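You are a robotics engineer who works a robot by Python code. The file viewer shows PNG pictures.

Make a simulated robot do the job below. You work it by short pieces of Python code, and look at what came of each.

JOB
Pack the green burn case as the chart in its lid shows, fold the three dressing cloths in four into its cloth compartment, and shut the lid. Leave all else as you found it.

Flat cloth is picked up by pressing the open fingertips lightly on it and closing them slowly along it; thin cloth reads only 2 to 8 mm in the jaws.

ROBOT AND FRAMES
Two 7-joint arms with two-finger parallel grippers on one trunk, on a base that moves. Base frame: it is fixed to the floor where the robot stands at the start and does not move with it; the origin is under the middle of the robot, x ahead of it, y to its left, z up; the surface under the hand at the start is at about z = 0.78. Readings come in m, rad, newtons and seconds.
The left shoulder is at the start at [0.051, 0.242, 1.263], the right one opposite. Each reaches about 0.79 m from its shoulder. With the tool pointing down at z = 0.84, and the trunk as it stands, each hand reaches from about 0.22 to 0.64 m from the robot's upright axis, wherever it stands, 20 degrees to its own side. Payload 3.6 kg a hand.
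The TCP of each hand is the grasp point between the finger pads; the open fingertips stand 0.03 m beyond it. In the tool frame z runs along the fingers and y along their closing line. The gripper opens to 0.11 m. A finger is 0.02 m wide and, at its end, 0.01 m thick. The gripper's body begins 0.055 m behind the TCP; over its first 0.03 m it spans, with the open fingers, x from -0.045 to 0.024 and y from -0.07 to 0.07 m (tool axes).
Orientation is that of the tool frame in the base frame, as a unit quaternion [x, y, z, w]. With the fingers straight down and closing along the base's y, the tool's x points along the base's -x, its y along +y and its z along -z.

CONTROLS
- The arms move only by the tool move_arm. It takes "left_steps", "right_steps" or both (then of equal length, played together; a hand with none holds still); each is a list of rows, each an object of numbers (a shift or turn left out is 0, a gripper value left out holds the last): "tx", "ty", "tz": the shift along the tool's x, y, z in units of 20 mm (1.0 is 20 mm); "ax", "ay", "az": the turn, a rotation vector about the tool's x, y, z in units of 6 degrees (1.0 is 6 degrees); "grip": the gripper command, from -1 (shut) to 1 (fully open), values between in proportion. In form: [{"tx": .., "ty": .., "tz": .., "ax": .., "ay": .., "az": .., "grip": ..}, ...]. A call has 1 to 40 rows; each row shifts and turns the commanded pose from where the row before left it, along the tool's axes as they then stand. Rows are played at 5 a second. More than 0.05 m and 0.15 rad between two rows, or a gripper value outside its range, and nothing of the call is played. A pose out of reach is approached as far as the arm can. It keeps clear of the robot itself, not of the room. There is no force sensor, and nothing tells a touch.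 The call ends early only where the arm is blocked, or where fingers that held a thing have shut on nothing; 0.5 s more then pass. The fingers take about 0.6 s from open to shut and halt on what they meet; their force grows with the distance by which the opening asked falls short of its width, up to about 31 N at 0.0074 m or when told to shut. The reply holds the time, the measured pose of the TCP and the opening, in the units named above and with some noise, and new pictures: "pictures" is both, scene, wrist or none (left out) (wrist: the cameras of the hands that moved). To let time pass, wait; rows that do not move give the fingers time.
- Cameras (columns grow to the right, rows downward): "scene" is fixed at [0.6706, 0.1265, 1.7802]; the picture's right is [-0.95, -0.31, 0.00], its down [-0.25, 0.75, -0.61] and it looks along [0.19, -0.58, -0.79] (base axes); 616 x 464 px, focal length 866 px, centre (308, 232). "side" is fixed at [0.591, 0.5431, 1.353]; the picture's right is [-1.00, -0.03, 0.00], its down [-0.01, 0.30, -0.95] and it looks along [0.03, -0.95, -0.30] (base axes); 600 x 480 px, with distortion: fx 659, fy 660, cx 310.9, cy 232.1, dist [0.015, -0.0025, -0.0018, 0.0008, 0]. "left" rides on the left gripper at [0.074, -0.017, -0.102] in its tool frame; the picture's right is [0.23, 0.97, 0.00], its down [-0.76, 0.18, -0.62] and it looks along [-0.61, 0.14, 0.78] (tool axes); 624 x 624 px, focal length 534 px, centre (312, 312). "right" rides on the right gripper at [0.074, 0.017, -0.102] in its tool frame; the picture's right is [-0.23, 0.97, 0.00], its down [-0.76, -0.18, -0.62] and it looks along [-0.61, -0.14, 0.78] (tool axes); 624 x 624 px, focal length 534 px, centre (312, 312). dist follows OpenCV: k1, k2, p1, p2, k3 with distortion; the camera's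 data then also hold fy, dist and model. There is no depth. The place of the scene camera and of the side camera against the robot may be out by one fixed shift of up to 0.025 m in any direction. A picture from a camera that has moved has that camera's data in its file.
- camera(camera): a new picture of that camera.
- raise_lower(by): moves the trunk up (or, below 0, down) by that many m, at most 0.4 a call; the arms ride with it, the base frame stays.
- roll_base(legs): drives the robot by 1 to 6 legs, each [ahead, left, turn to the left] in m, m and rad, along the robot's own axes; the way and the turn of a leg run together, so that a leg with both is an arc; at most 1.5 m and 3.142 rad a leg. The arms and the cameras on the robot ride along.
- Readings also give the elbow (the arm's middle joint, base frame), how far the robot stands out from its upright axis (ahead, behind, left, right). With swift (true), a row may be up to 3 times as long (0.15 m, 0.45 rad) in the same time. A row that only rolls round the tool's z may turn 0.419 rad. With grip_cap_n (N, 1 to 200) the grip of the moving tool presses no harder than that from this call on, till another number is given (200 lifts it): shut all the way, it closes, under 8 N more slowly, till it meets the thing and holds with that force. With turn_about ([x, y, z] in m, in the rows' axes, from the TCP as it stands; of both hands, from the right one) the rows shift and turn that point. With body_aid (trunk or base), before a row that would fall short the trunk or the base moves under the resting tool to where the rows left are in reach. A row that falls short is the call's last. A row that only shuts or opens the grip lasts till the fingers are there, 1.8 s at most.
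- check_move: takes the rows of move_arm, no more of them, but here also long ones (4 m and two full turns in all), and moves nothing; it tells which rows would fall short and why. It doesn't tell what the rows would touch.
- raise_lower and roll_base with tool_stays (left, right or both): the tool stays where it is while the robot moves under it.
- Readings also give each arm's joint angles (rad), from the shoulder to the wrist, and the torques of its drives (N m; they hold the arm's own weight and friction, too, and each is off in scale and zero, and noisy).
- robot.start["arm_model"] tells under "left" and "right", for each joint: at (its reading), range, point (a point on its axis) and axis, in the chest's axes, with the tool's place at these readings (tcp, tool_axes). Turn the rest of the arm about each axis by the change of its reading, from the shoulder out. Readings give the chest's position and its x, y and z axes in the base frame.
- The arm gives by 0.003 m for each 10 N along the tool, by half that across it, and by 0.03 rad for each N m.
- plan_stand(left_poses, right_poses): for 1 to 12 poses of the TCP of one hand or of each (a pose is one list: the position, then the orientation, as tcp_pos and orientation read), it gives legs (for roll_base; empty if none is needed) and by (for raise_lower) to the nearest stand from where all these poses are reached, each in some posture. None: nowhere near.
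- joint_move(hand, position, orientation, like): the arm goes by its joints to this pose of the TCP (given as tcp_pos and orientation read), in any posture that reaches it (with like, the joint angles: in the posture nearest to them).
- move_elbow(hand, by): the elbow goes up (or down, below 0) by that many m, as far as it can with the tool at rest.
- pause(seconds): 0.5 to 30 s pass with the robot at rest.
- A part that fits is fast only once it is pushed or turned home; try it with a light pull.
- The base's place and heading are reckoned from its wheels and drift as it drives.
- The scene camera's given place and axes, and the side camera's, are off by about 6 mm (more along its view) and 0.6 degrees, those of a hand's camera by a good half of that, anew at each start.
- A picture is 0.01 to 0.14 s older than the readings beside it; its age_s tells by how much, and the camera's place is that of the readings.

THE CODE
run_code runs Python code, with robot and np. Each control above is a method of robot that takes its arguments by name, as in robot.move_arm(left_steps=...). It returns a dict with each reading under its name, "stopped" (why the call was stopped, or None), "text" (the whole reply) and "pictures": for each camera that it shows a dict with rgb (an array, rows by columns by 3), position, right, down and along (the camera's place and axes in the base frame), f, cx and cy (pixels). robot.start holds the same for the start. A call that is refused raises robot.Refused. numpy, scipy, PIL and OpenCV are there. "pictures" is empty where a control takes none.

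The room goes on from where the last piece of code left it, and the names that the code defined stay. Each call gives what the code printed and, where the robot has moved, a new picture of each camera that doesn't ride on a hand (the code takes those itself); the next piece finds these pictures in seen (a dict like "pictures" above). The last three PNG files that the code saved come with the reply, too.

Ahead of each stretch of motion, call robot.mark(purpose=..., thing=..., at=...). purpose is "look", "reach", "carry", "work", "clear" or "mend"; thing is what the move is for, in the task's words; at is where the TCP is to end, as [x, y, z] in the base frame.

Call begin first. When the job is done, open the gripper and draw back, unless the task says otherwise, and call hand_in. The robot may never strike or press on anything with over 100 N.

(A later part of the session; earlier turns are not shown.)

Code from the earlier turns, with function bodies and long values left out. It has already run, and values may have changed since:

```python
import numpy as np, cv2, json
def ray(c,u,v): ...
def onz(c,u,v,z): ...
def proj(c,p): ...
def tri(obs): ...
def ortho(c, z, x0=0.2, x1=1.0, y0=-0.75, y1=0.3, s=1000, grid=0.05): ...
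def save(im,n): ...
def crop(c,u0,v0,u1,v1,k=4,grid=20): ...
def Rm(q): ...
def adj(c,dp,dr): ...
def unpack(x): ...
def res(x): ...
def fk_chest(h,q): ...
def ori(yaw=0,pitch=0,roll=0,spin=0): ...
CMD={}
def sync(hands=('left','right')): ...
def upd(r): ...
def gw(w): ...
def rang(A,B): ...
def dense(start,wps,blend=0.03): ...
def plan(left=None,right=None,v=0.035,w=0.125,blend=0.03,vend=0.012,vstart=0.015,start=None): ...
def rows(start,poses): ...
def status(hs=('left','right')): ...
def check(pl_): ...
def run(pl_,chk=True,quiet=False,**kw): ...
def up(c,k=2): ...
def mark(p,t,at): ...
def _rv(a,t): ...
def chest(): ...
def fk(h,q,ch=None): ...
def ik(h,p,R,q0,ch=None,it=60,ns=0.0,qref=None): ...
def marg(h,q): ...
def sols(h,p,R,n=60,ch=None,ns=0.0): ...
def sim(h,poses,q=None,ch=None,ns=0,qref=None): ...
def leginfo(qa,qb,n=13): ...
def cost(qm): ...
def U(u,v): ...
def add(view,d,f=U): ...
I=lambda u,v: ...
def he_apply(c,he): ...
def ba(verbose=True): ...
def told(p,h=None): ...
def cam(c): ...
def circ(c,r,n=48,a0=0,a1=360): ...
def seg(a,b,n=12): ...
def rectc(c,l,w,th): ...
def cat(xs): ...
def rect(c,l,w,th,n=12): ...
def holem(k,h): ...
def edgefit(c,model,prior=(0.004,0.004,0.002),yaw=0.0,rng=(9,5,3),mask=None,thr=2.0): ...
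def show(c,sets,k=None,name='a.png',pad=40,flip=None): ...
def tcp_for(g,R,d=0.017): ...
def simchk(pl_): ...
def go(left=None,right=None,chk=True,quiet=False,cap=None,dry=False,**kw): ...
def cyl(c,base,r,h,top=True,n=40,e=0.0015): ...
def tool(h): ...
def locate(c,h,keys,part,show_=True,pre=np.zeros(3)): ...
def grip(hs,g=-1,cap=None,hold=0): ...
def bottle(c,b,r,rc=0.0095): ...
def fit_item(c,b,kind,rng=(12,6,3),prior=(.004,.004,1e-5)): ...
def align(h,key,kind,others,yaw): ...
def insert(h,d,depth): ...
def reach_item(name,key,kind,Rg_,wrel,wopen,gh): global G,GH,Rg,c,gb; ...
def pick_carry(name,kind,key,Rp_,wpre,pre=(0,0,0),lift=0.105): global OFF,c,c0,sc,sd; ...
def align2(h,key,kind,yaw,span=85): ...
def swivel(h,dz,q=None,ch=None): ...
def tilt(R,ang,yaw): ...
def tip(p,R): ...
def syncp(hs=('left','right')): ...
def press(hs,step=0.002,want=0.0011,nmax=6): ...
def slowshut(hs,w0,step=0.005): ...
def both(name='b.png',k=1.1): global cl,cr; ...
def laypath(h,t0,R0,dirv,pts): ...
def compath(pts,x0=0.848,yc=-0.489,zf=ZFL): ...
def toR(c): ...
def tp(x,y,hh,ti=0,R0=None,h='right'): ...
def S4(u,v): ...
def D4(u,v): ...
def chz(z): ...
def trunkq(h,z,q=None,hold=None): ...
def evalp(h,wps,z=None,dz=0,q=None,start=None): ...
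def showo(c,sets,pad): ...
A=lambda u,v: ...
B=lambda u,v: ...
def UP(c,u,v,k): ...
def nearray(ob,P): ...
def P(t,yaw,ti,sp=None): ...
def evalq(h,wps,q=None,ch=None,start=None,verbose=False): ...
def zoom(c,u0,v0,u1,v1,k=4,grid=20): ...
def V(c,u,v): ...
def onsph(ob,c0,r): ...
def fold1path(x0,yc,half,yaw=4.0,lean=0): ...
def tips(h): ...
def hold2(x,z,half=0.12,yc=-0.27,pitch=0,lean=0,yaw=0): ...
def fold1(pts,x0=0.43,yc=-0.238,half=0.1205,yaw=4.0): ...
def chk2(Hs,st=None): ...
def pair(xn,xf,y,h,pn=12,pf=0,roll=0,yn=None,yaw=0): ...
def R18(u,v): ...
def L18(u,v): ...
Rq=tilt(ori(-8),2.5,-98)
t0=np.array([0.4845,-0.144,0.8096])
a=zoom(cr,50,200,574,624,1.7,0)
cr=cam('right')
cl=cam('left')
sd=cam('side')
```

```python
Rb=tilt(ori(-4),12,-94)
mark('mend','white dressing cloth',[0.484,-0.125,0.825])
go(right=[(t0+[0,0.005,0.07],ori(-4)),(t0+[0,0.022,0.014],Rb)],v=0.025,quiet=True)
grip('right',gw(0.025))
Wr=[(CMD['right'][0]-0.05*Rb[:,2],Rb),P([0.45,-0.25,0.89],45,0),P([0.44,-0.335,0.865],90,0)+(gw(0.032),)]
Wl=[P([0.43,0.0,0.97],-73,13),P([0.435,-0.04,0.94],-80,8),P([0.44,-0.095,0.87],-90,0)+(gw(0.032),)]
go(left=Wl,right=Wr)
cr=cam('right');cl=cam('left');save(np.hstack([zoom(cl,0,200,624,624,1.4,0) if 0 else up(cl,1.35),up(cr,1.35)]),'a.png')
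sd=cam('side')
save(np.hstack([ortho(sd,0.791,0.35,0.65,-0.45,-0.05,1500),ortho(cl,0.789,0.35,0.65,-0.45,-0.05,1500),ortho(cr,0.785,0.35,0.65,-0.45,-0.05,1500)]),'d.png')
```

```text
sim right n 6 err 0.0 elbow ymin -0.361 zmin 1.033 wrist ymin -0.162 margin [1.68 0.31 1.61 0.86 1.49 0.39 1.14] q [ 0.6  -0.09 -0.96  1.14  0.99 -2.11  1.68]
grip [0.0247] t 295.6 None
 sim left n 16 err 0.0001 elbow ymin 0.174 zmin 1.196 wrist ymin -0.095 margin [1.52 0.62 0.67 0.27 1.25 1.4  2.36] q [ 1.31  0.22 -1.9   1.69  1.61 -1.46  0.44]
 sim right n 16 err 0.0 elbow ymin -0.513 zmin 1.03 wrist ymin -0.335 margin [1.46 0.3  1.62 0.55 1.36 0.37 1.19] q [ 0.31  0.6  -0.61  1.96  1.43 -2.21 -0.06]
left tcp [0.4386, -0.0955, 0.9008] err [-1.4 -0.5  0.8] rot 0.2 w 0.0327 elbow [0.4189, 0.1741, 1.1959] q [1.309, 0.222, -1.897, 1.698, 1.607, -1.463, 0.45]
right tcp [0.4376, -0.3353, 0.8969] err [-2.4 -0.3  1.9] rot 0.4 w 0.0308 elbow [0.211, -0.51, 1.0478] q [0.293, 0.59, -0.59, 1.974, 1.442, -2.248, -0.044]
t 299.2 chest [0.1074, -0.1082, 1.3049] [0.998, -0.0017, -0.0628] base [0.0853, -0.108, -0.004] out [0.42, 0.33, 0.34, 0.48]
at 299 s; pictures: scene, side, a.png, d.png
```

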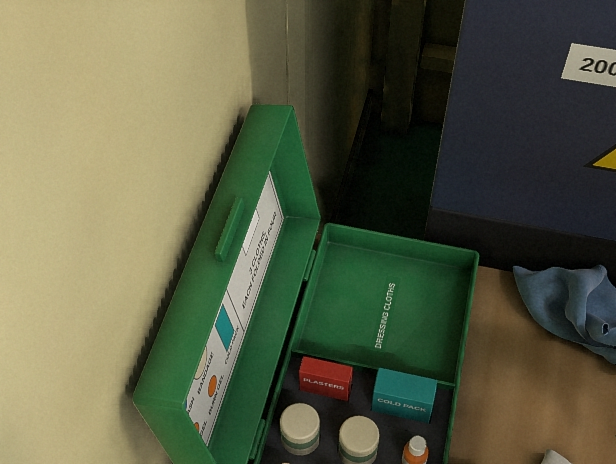

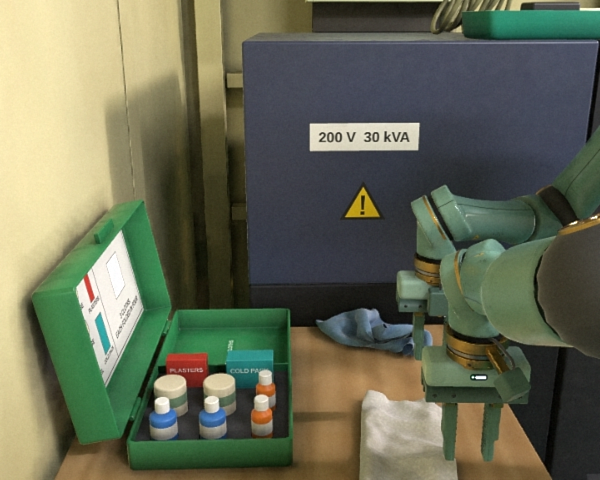

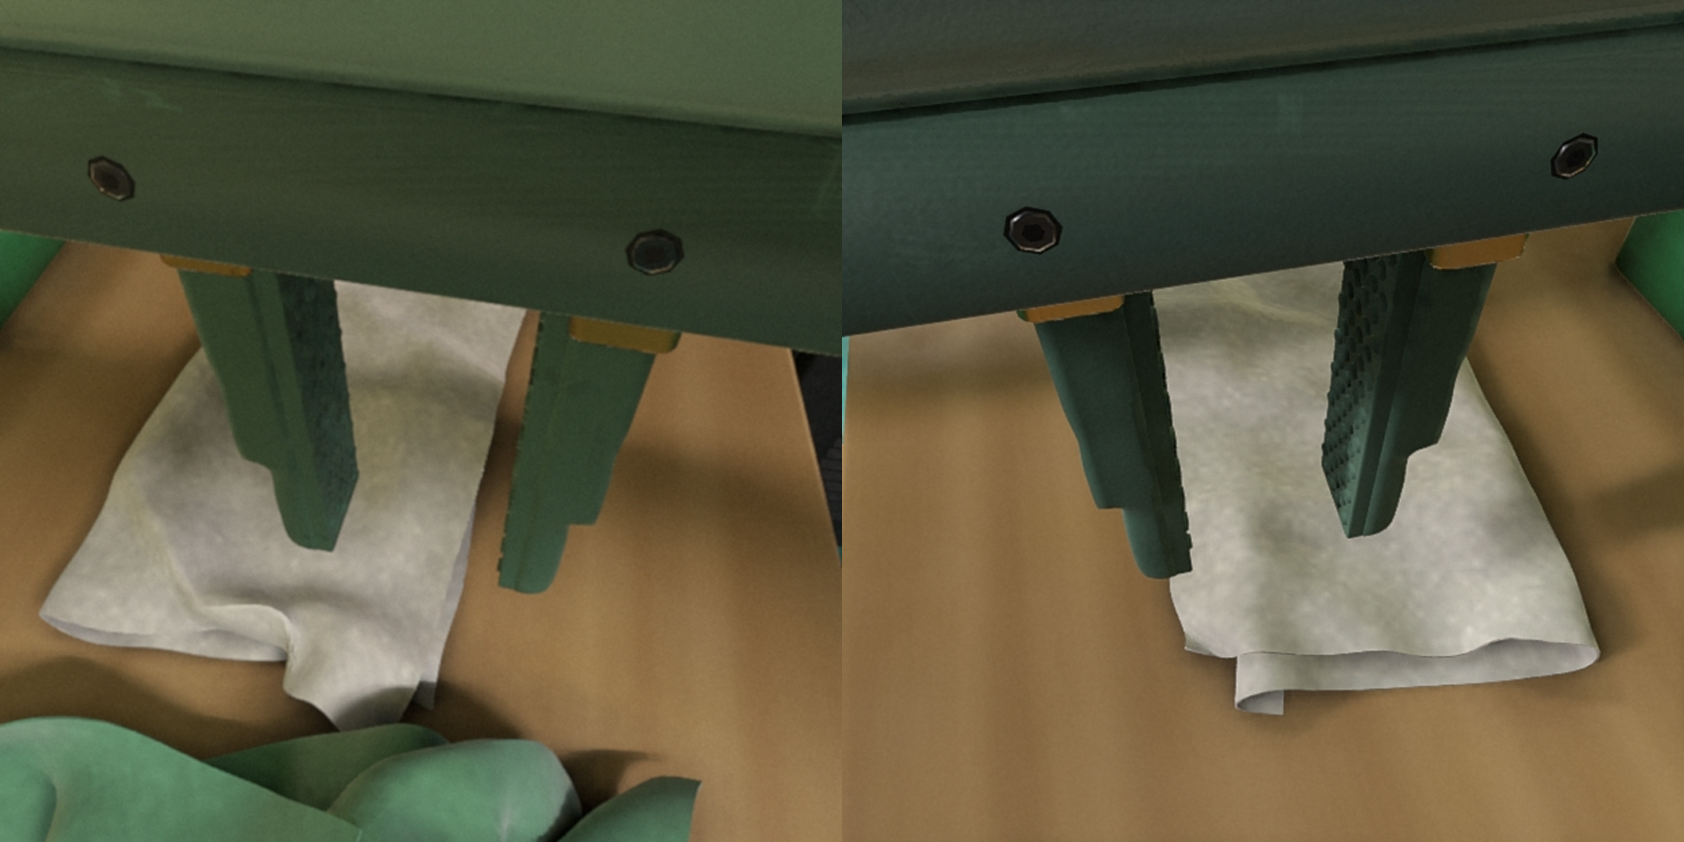

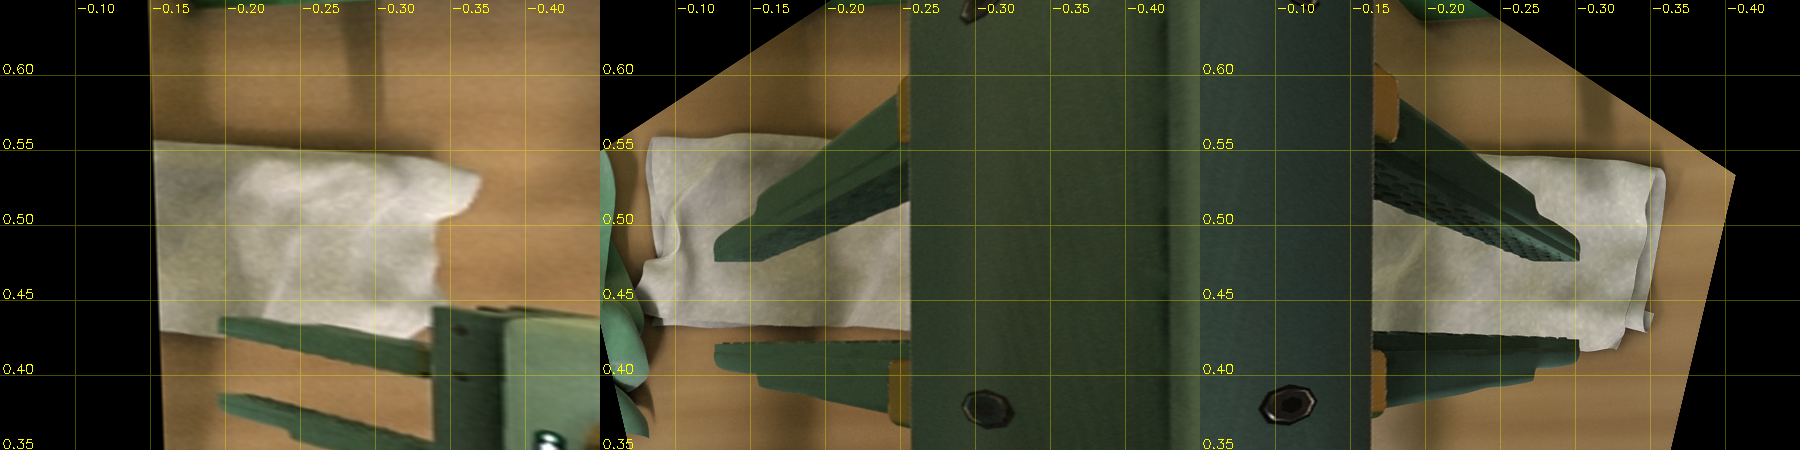

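```python
Rq=ori(-3.5);t0=np.array([0.5425,-0.2185,0.8096])
mark('reach','white dressing cloth',t0)
Wr=[(t0+[-0.02,-0.02,0.05],ori(10),gw(0.052)),(t0+[0,0,0.025],Rq),(t0+[0,0,-0.0015],Rq)]
Wl=[P([0.435,-0.05,0.90],-85,8),P([0.435,-0.03,0.91],-82,16),P([0.435,-0.015,0.915],-80,22)]
go(left=Wl,right=Wr,v=[0.035,0.025,0.012],vend=0.005)
cr=cam('right');cl=cam('left');a=np.hstack([zoom(cl,100,200,574,624,1.7,0),zoom(cr,50,200,574,624,1.7,0)])
slowshut(['right'],0.052,step=0.006)
mark('work','white dressing cloth',t0+[-0.008,0,0.05])
go(right=[(t0+[-0.008,0,0.05],Rq)],v=0.02)
cr=cam('right');cl=cam('left');save(np.vstack([a,np.hstack([zoom(cl,100,200,574,624,1.7,0),zoom(cr,50,200,574,624,1.7,0)])]),'a.png')
sd=cam('side');save(crop(sd,340,340,500,480,k=5),'c.png')
```

```text
sim left n 16 err 0.0001 elbow ymin 0.181 zmin 1.197 wrist ymin -0.089 margin [1.64 0.64 0.67 0.43 1.26 1.41 2.54] q [ 1.24  0.78 -1.77  2.08  1.37 -1.09  0.3 ]
 sim right n 16 err 0.0 elbow ymin -0.498 zmin 1.024 wrist ymin -0.327 margin [1.46 0.45 1.97 0.59 1.46 0.61 1.79] q [ 0.53  0.05 -0.59  1.17  0.88 -1.87  1.16]
left tcp [0.4324, -0.0044, 0.9431] err [-0.6 -0.5  0.3] rot 0.2 w 0.0327 elbow [0.348, 0.333, 1.205] q [1.237, 0.782, -1.766, 2.091, 1.37, -1.093, 0.305]
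right tcp [0.5408, -0.2192, 0.8094] err [-1.7 -0.7  1.3] rot 0.4 w 0.0505 elbow [0.2859, -0.3521, 1.0338] q [0.52, 0.056, -0.585, 1.183, 0.894, -1.887, 1.178]
t 302.9 chest [0.1075, -0.1081, 1.3049] [0.998, -0.0018, -0.0629] base [0.0853, -0.108, -0.004] out [0.52, 0.33, 0.51, 0.31]
shut [0.0027] None 306.5
 sim right n 4 err 0.0002 elbow ymin -0.353 zmin 1.03 wrist ymin -0.219 margin [1.64 0.45 1.99 1.13 1.86 0.7  1.69] q [ 0.49  0.05 -0.52  1.39  1.   -2.16  1.31]
right tcp [0.5328, -0.2195, 0.8608] err [-1.7 -1.   1.2] rot 0.2 w 0.0027 elbow [0.2759, -0.3501, 1.0281] q [0.478, 0.045, -0.504, 1.403, 1.002, -2.178, 1.323]
t 307.8 chest [0.1075, -0.108, 1.3049] [0.998, -0.0018, -0.0629] base [0.0853, -0.108, -0.004] out [0.5, 0.33, 0.51, 0.31]
at 308 s; pictures: scene, side, a.png, c.png
```

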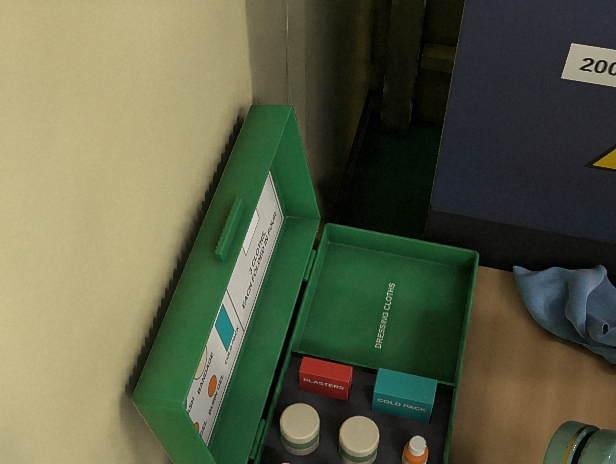

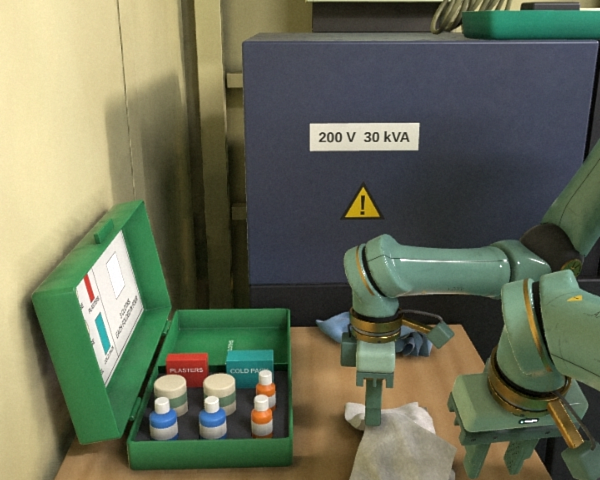

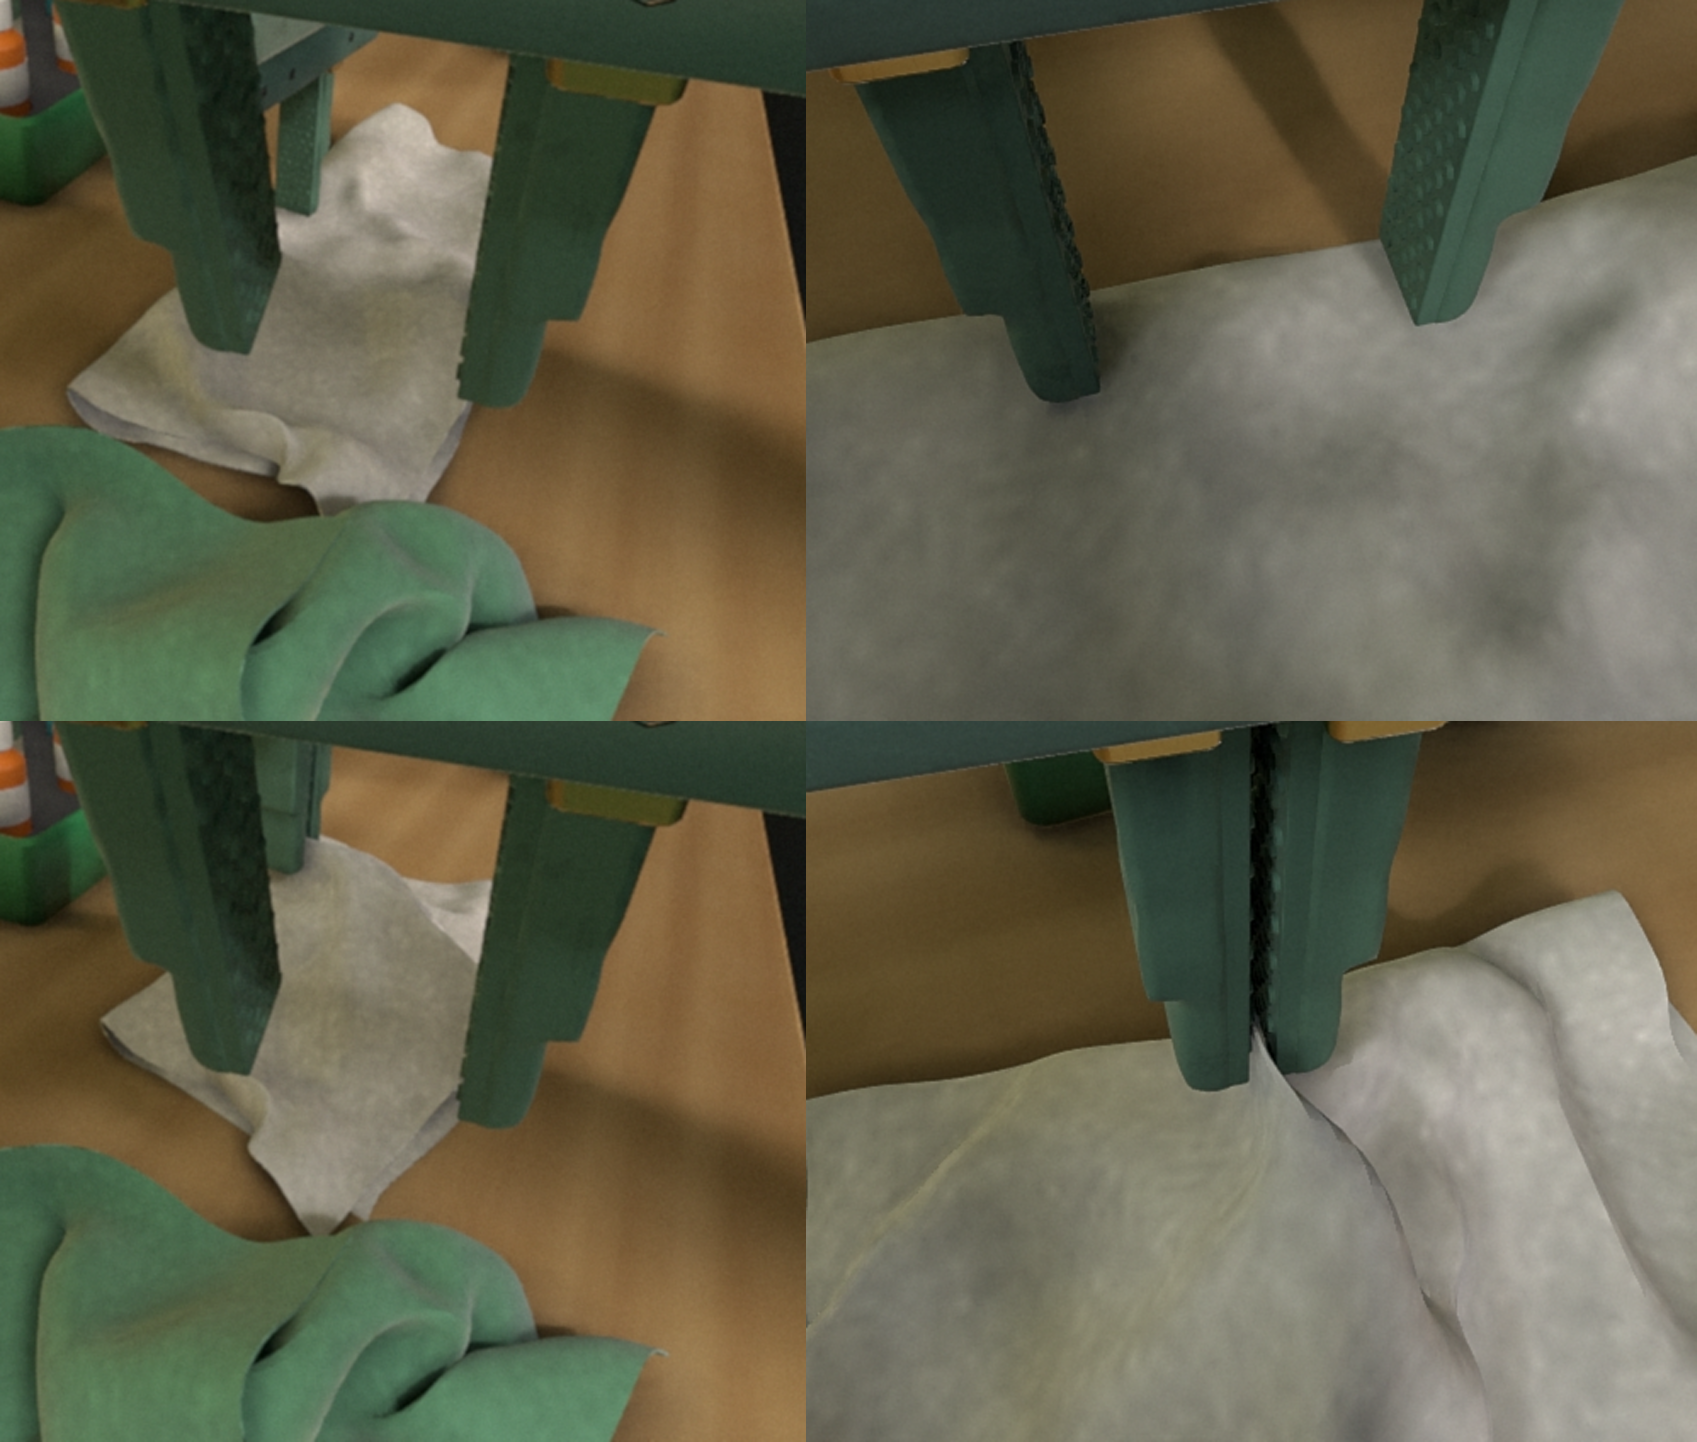

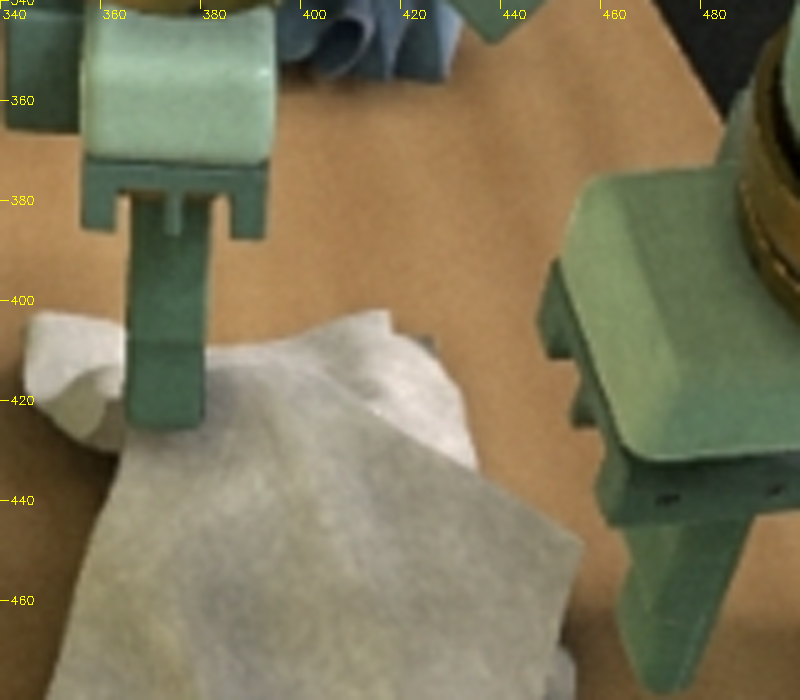

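```python
def ony(ob,y):
    o,dd=ray(*ob);return o+dd*(y-o[1])/dd[1]
def crest(ob,obs2):
    """closest ray of a polyline of pixels in another camera"""
    best=None
    for (c,u0,v0),(c,u1,v1) in zip(obs2[:-1],obs2[1:]):
        for s in np.linspace(0,1,30):
            p,e=tri([ob,(c,u0+s*(u1-u0),v0+s*(v1-v0))])
            if best is None or e[0]<best[1]: best=(p,e[0])
    return best
def R17(u,v): return V(cr,50+(u-806)/1.7,200+(v-721)/1.7)
line=[R17(1262,1040),R17(1300,1100),R17(1365,1170),R17(1400,1250),R17(1430,1310),R17(1470,1390)]
for uv in ((395,409),(405,414),(415,421),(428,430),(442,440),(456,449)): print(uv,crest((sd,*uv),line), ony((sd,*uv),-0.23).round(3))
save(up(cr,1.8),'e.png')
save(np.hstack([ortho(sd,0.791,0.35,0.65,-0.45,-0.05,1500),ortho(cl,0.789,0.35,0.65,-0.45,-0.05,1500),ortho(cr,0.785,0.35,0.65,-0.45,-0.05,1500)]),'d.png')
```

```text
(395, 409) (array([ 0.5074, -0.2189,  0.8536]), 0.0001) [ 0.506 -0.23   0.847]
(405, 414) (array([ 0.4924, -0.227 ,  0.8409]), 0.0) [ 0.492 -0.23   0.839]
(415, 421) (array([ 0.4776, -0.232 ,  0.8269]), 0.0001) [ 0.478 -0.23   0.828]
(428, 430) (array([ 0.4668, -0.2326,  0.8157]), 0.0081) [ 0.459 -0.23   0.814]
(442, 440) (array([ 0.4577, -0.2308,  0.8061]), 0.019) [ 0.439 -0.23   0.799]
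(456, 449) (array([ 0.4487, -0.2276,  0.7997]), 0.0296) [ 0.419 -0.23   0.785]
at 308 s; pictures: e.png, d.png
```

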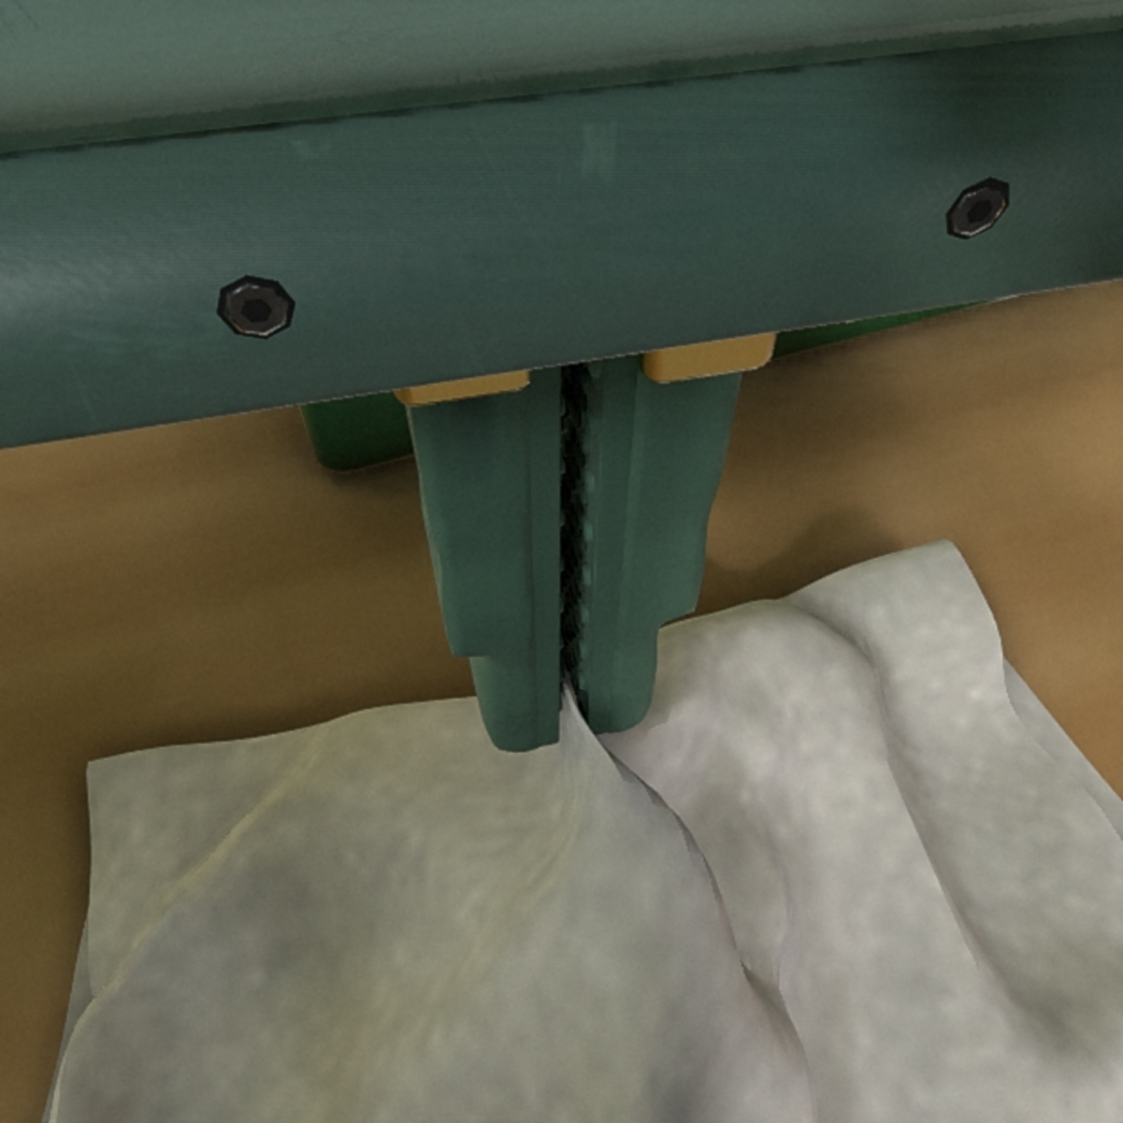

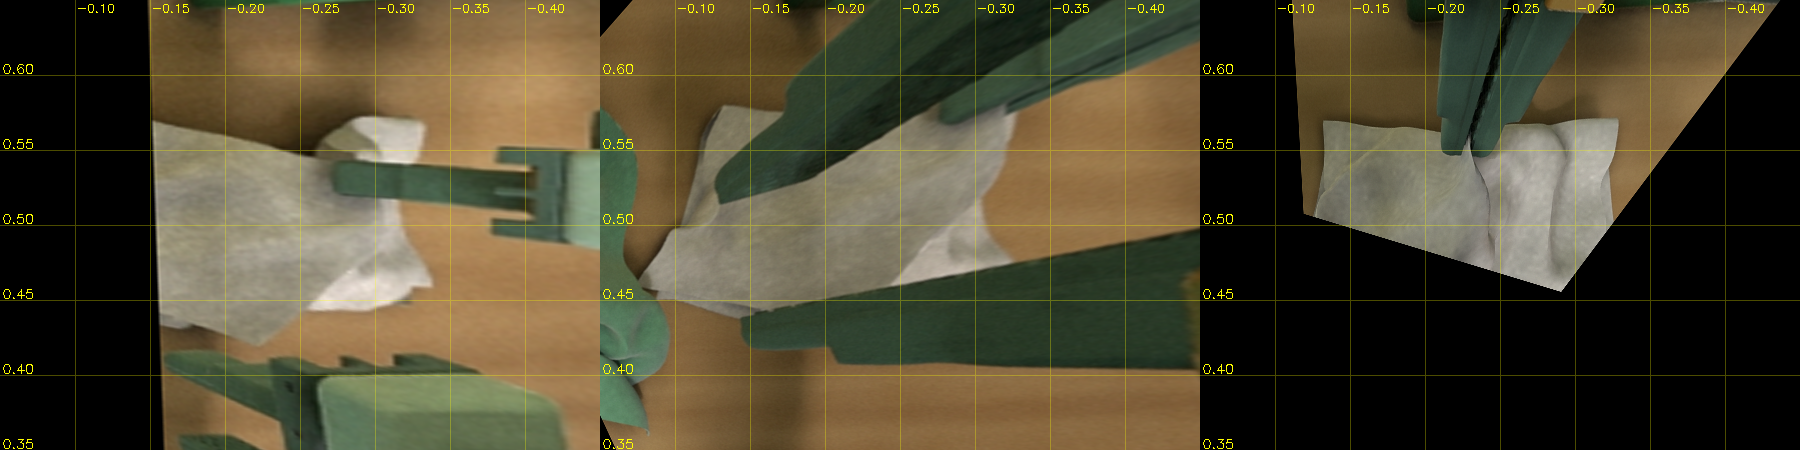

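```python
mark('reach','white dressing cloth',[0.48,-0.226,0.83])
grip('right',gw(0.05))
Rq=tilt(ori(0),18,0)
go(right=[(tip([0.505,-0.222,0.862],Rq),Rq)],v=0.02)
cr=cam('right');cl=cam('left');save(np.hstack([zoom(cl,100,200,574,624,1.7,0),zoom(cr,50,200,574,624,1.7,0)]),'a.png')
sd=cam('side');save(crop(sd,330,340,490,480,k=6),'c.png')
```

```text
grip [0.0502] t 308.7 None
 sim right n 4 err 0.0 elbow ymin -0.395 zmin 1.007 wrist ymin -0.222 margin [1.43 0.48 1.94 0.67 1.9  0.72 1.68] q [ 0.27  0.2  -0.63  1.85  0.77 -2.02  1.33]
right tcp [0.4945, -0.2222, 0.8918] err [-1.2 -0.2  1.3] rot 0.5 w 0.0502 elbow [0.2162, -0.3959, 1.0069] q [0.279, 0.204, -0.634, 1.855, 0.789, -2.044, 1.347]
t 310.0 chest [0.1078, -0.1079, 1.3045] [0.998, -0.0018, -0.0632] base [0.0854, -0.108, -0.004] out [0.44, 0.33, 0.51, 0.35]
at 310 s; pictures: scene, side, a.png, c.png
```

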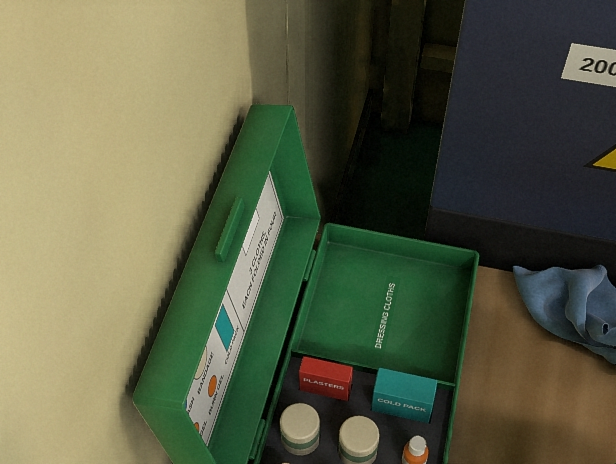

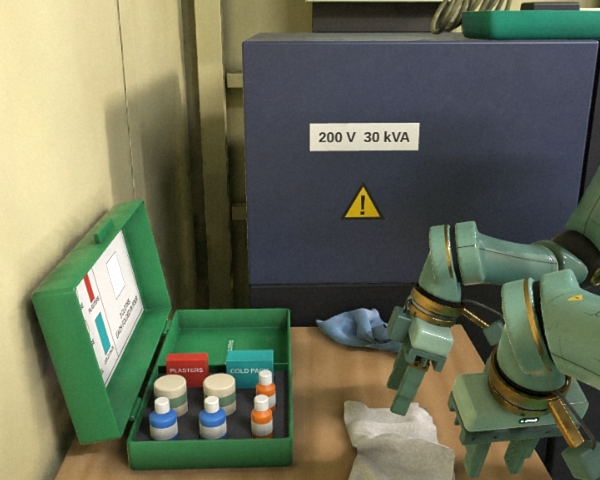

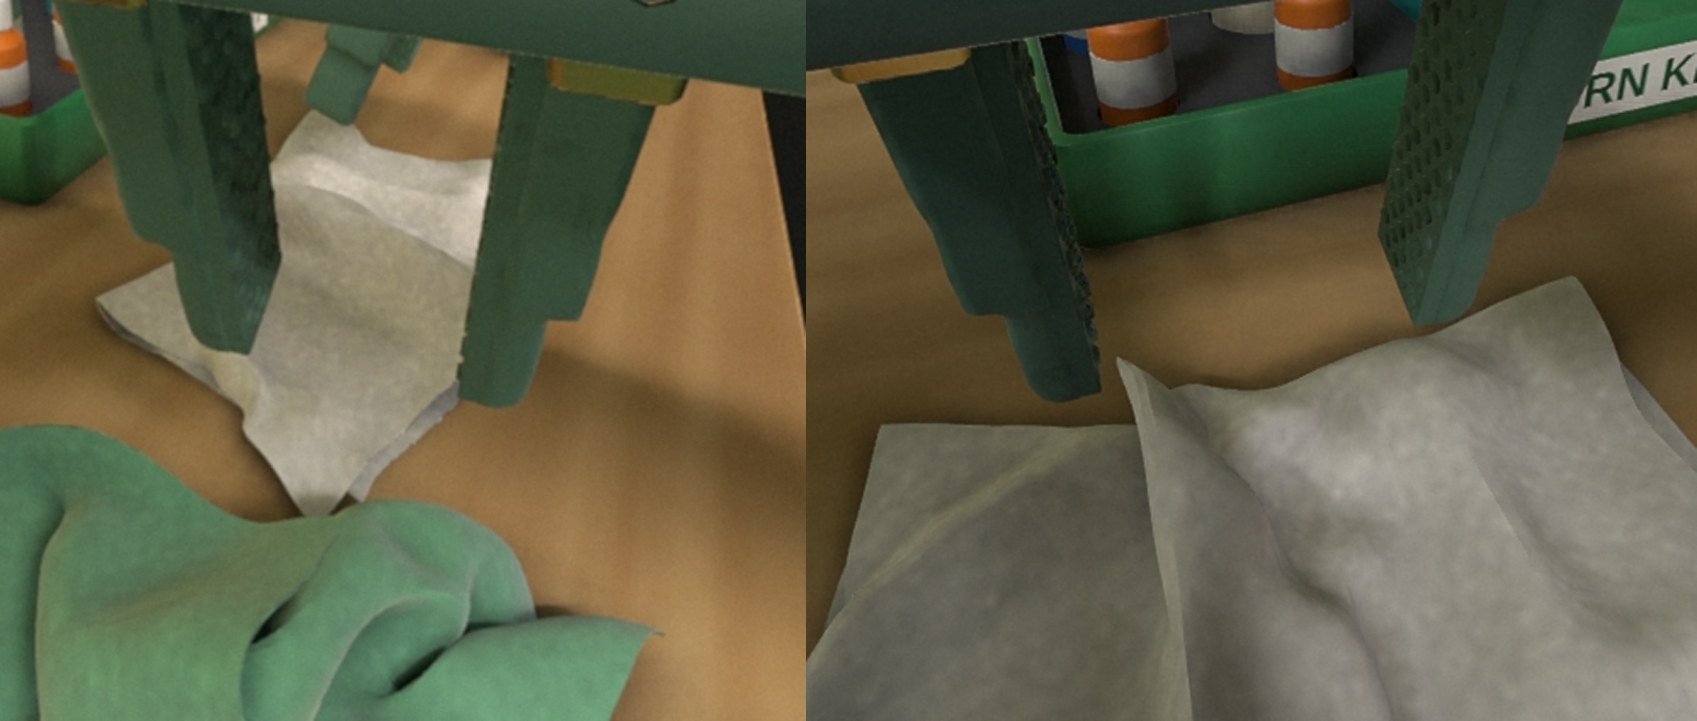

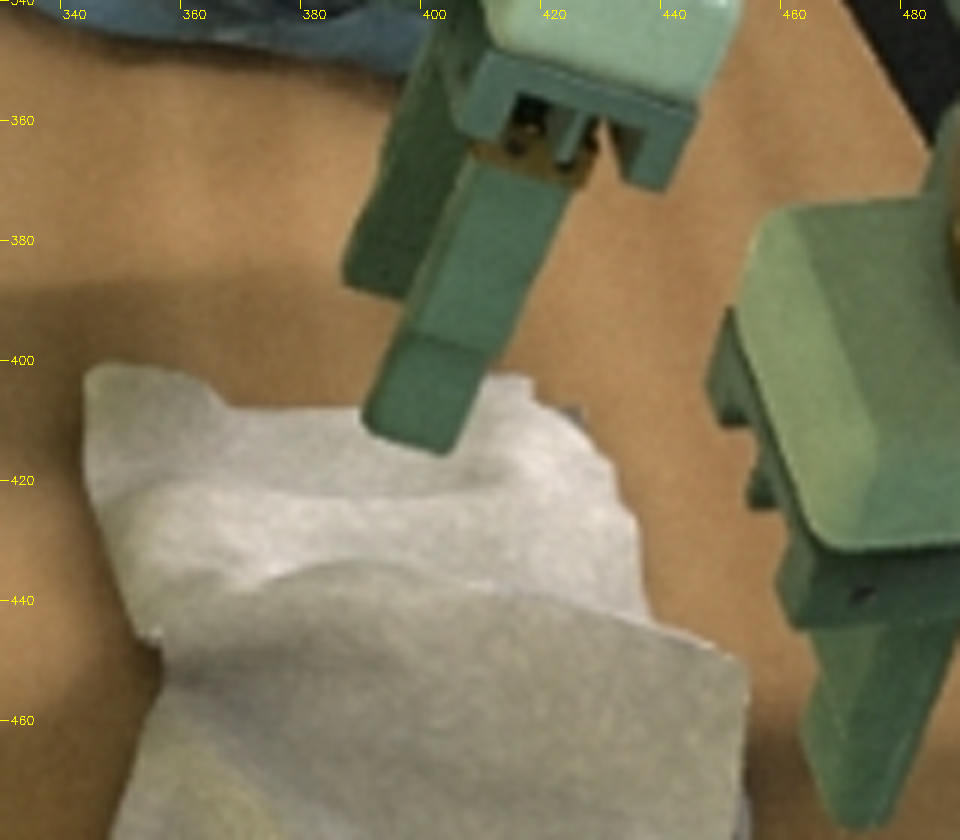

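```python
def R17(u,v): return V(cr,50+(u-806)/1.7,200+v/1.7)
def L17(u,v): return V(cl,100+u/1.7,200+v/1.7)
line=[R17(1118,357),R17(1145,480),R17(1165,590),R17(1190,720)]
line2=[R17(1175,390),R17(1250,490),R17(1290,570),R17(1345,600),R17(1388,720)]
for uv in ((357,447),(375,437),(390,433),(405,437),(425,440),(440,445),(455,452)): print(uv,crest((sd,*uv),line),crest((sd,*uv),line2))
for uv in ((275,185),(330,192),(400,232),(470,268)): print('L',uv,crest(L17(*uv),line),crest(L17(*uv),line2))
save(up(cr,1.8),'e.png')
save(np.hstack([ortho(sd,0.791,0.35,0.65,-0.45,-0.05,1500),ortho(cl,0.789,0.35,0.65,-0.45,-0.05,1500),ortho(cr,0.785,0.35,0.65,-0.45,-0.05,1500)]),'d.png')
```

```text
(357, 447) (array([ 0.5583, -0.1981,  0.807 ]), 0.0001) (array([ 0.5564, -0.2113,  0.7958]), 0.0019)
(375, 437) (array([ 0.5346, -0.199 ,  0.8227]), 0.0) (array([ 0.5336, -0.2105,  0.8146]), 0.0001)
(390, 433) (array([ 0.5148, -0.1997,  0.8291]), 0.0001) (array([ 0.513 , -0.216 ,  0.8179]), 0.0001)
(405, 437) (array([ 0.4944, -0.2005,  0.8227]), 0.0001) (array([ 0.491 , -0.2255,  0.8054]), 0.0)
(425, 440) (array([ 0.4675, -0.2011,  0.8183]), 0.0001) (array([ 0.4635, -0.2336,  0.7969]), 0.0019)
(440, 445) (array([ 0.4549, -0.1978,  0.819 ]), 0.0081) (array([ 0.452 , -0.2274,  0.8012]), 0.0118)
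(455, 452) (array([ 0.4446, -0.193 ,  0.8195]), 0.0183) (array([ 0.4412, -0.2209,  0.8035]), 0.0222)
L (275, 185) (array([ 0.5393, -0.1988,  0.8182]), 0.0001) (array([ 0.5436, -0.2101,  0.8095]), 0.002)
L (330, 192) (array([ 0.5149, -0.1999,  0.8217]), 0.0) (array([ 0.5213, -0.2155,  0.8119]), 0.0001)
L (400, 232) (array([ 0.4837, -0.2007,  0.8119]), 0.0002) (array([ 0.4937, -0.2353,  0.7888]), 0.0)
L (470, 268) (array([ 0.4594, -0.2001,  0.809 ]), 0.0077) (array([ 0.4649, -0.2359,  0.7833]), 0.006)
at 310 s; pictures: e.png, d.png
```

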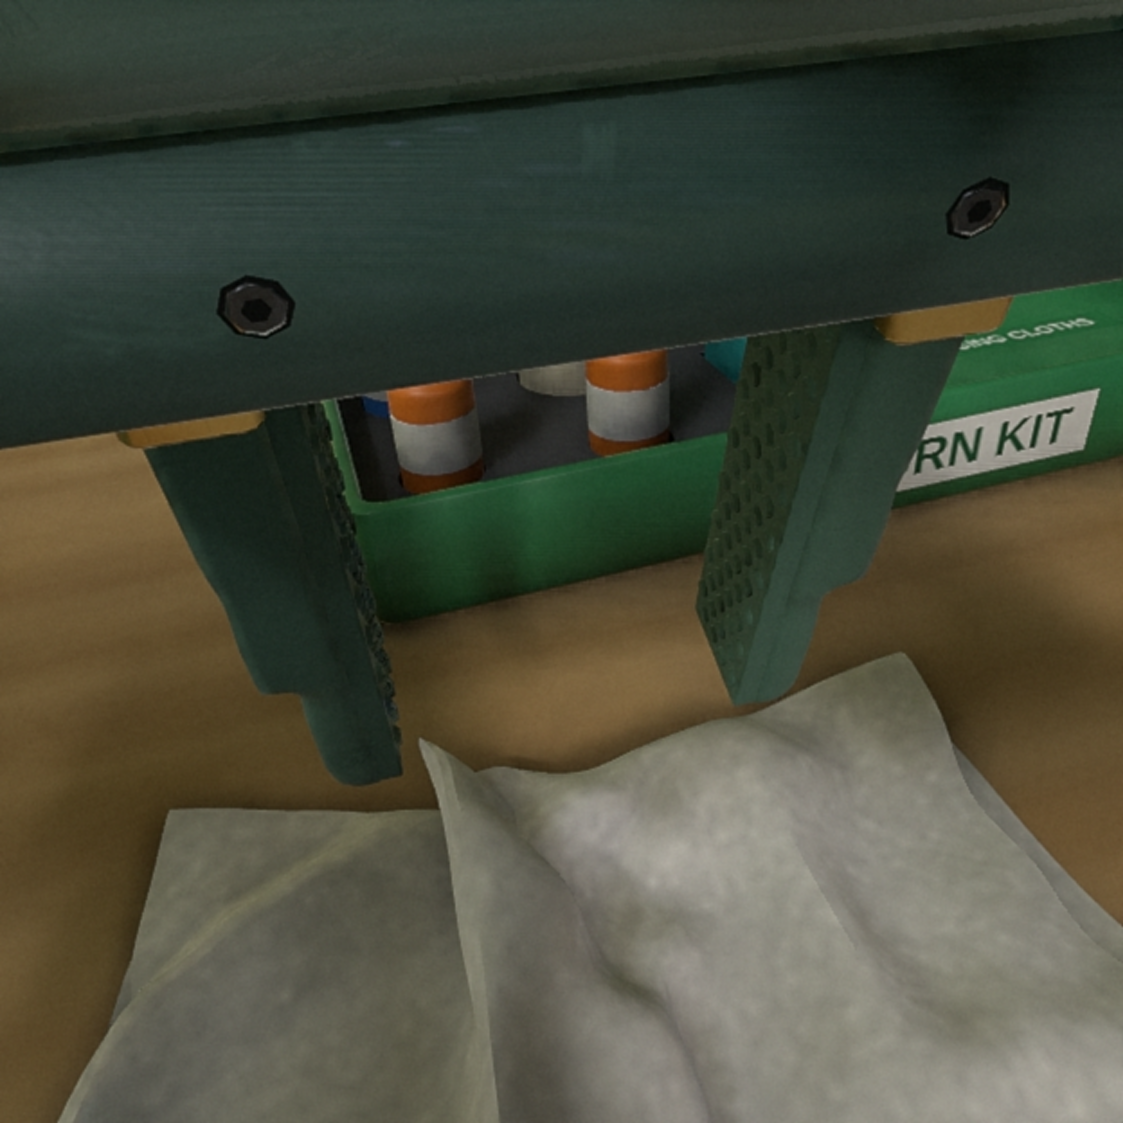

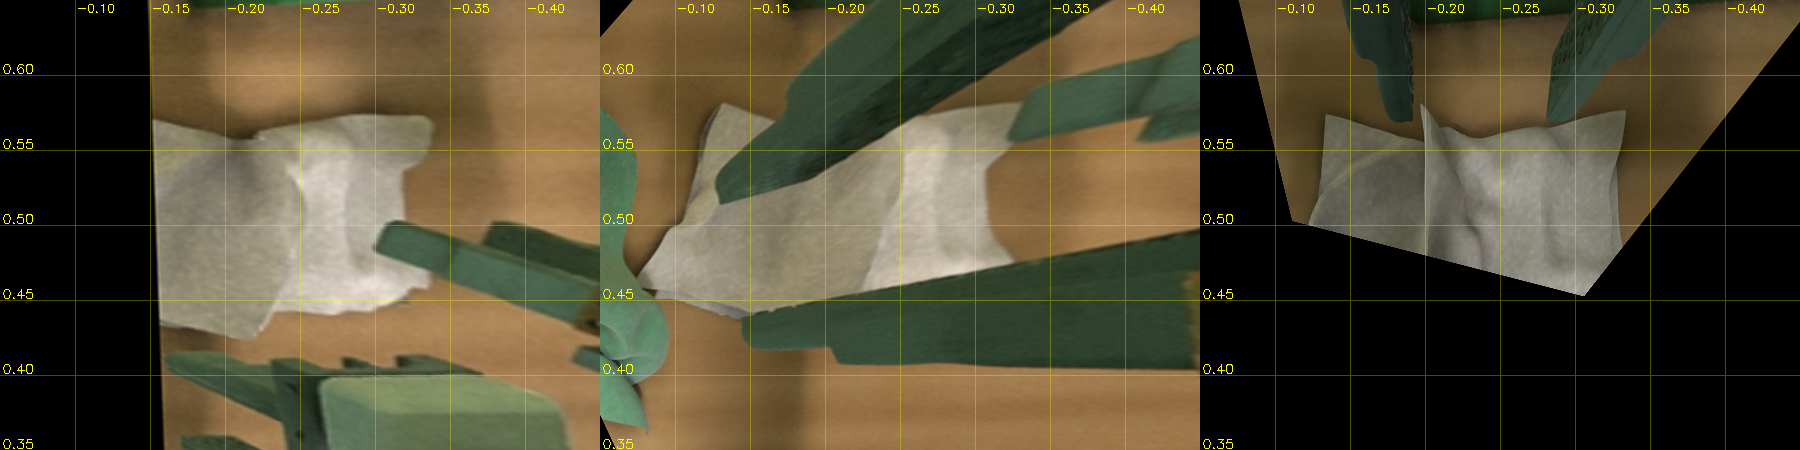

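```python
Rq=ori(0);t0=np.array([0.499,-0.2115,0.8096+0.003])
go(right=[(t0+[0,0,0.04],Rq,gw(0.056)),(t0,Rq)],v=0.02,vend=0.006)
cr=cam('right');cl=cam('left');a=np.hstack([zoom(cl,100,200,574,624,1.7,0),zoom(cr,50,200,574,624,1.7,0)])
slowshut(['right'],0.056,step=0.008)
mark('work','white dressing cloth',t0+[0,0,0.15])
go(right=[(t0+[0,0,0.065],Rq)],v=0.02)
cr=cam('right');cl=cam('left');save(np.vstack([a,np.hstack([zoom(cl,100,200,574,624,1.7,0),zoom(cr,50,200,574,624,1.7,0)])]),'a.png')
sd=cam('side');save(crop(sd,330,340,490,480,k=5),'c.png')
```

```text
sim right n 6 err 0.0 elbow ymin -0.386 zmin 1.008 wrist ymin -0.219 margin [1.46 0.48 1.95 0.75 1.86 0.67 1.67] q [ 0.4   0.09 -0.61  1.39  0.92 -1.98  1.23]
right tcp [0.4968, -0.212, 0.8137] err [-2.2 -0.5  1.1] rot 0.5 w 0.0562 elbow [0.2499, -0.3609, 1.0159] q [0.391, 0.086, -0.599, 1.4, 0.913, -2.004, 1.232]
t 311.5 chest [0.1076, -0.1081, 1.3045] [0.998, -0.0018, -0.063] base [0.0853, -0.108, -0.004] out [0.47, 0.33, 0.51, 0.32]
shut [0.0076] None 314.1
 sim right n 4 err 0.0 elbow ymin -0.359 zmin 1.015 wrist ymin -0.211 margin [1.54 0.44 1.99 0.92 1.79 0.51 1.61] q [ 0.38  0.04 -0.5   1.59  1.07 -2.35  1.4 ]
right tcp [0.4971, -0.2119, 0.8788] err [-1.9 -0.4  1.2] rot 0.3 w 0.0027 elbow [0.249, -0.3498, 1.015] q [0.382, 0.045, -0.506, 1.6, 1.082, -2.365, 1.415]
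t 315.4 chest [0.1076, -0.108, 1.3047] [0.998, -0.0018, -0.0629] base [0.0853, -0.108, -0.004] out [0.46, 0.33, 0.51, 0.31]
at 315 s; pictures: scene, side, a.png, c.png
```

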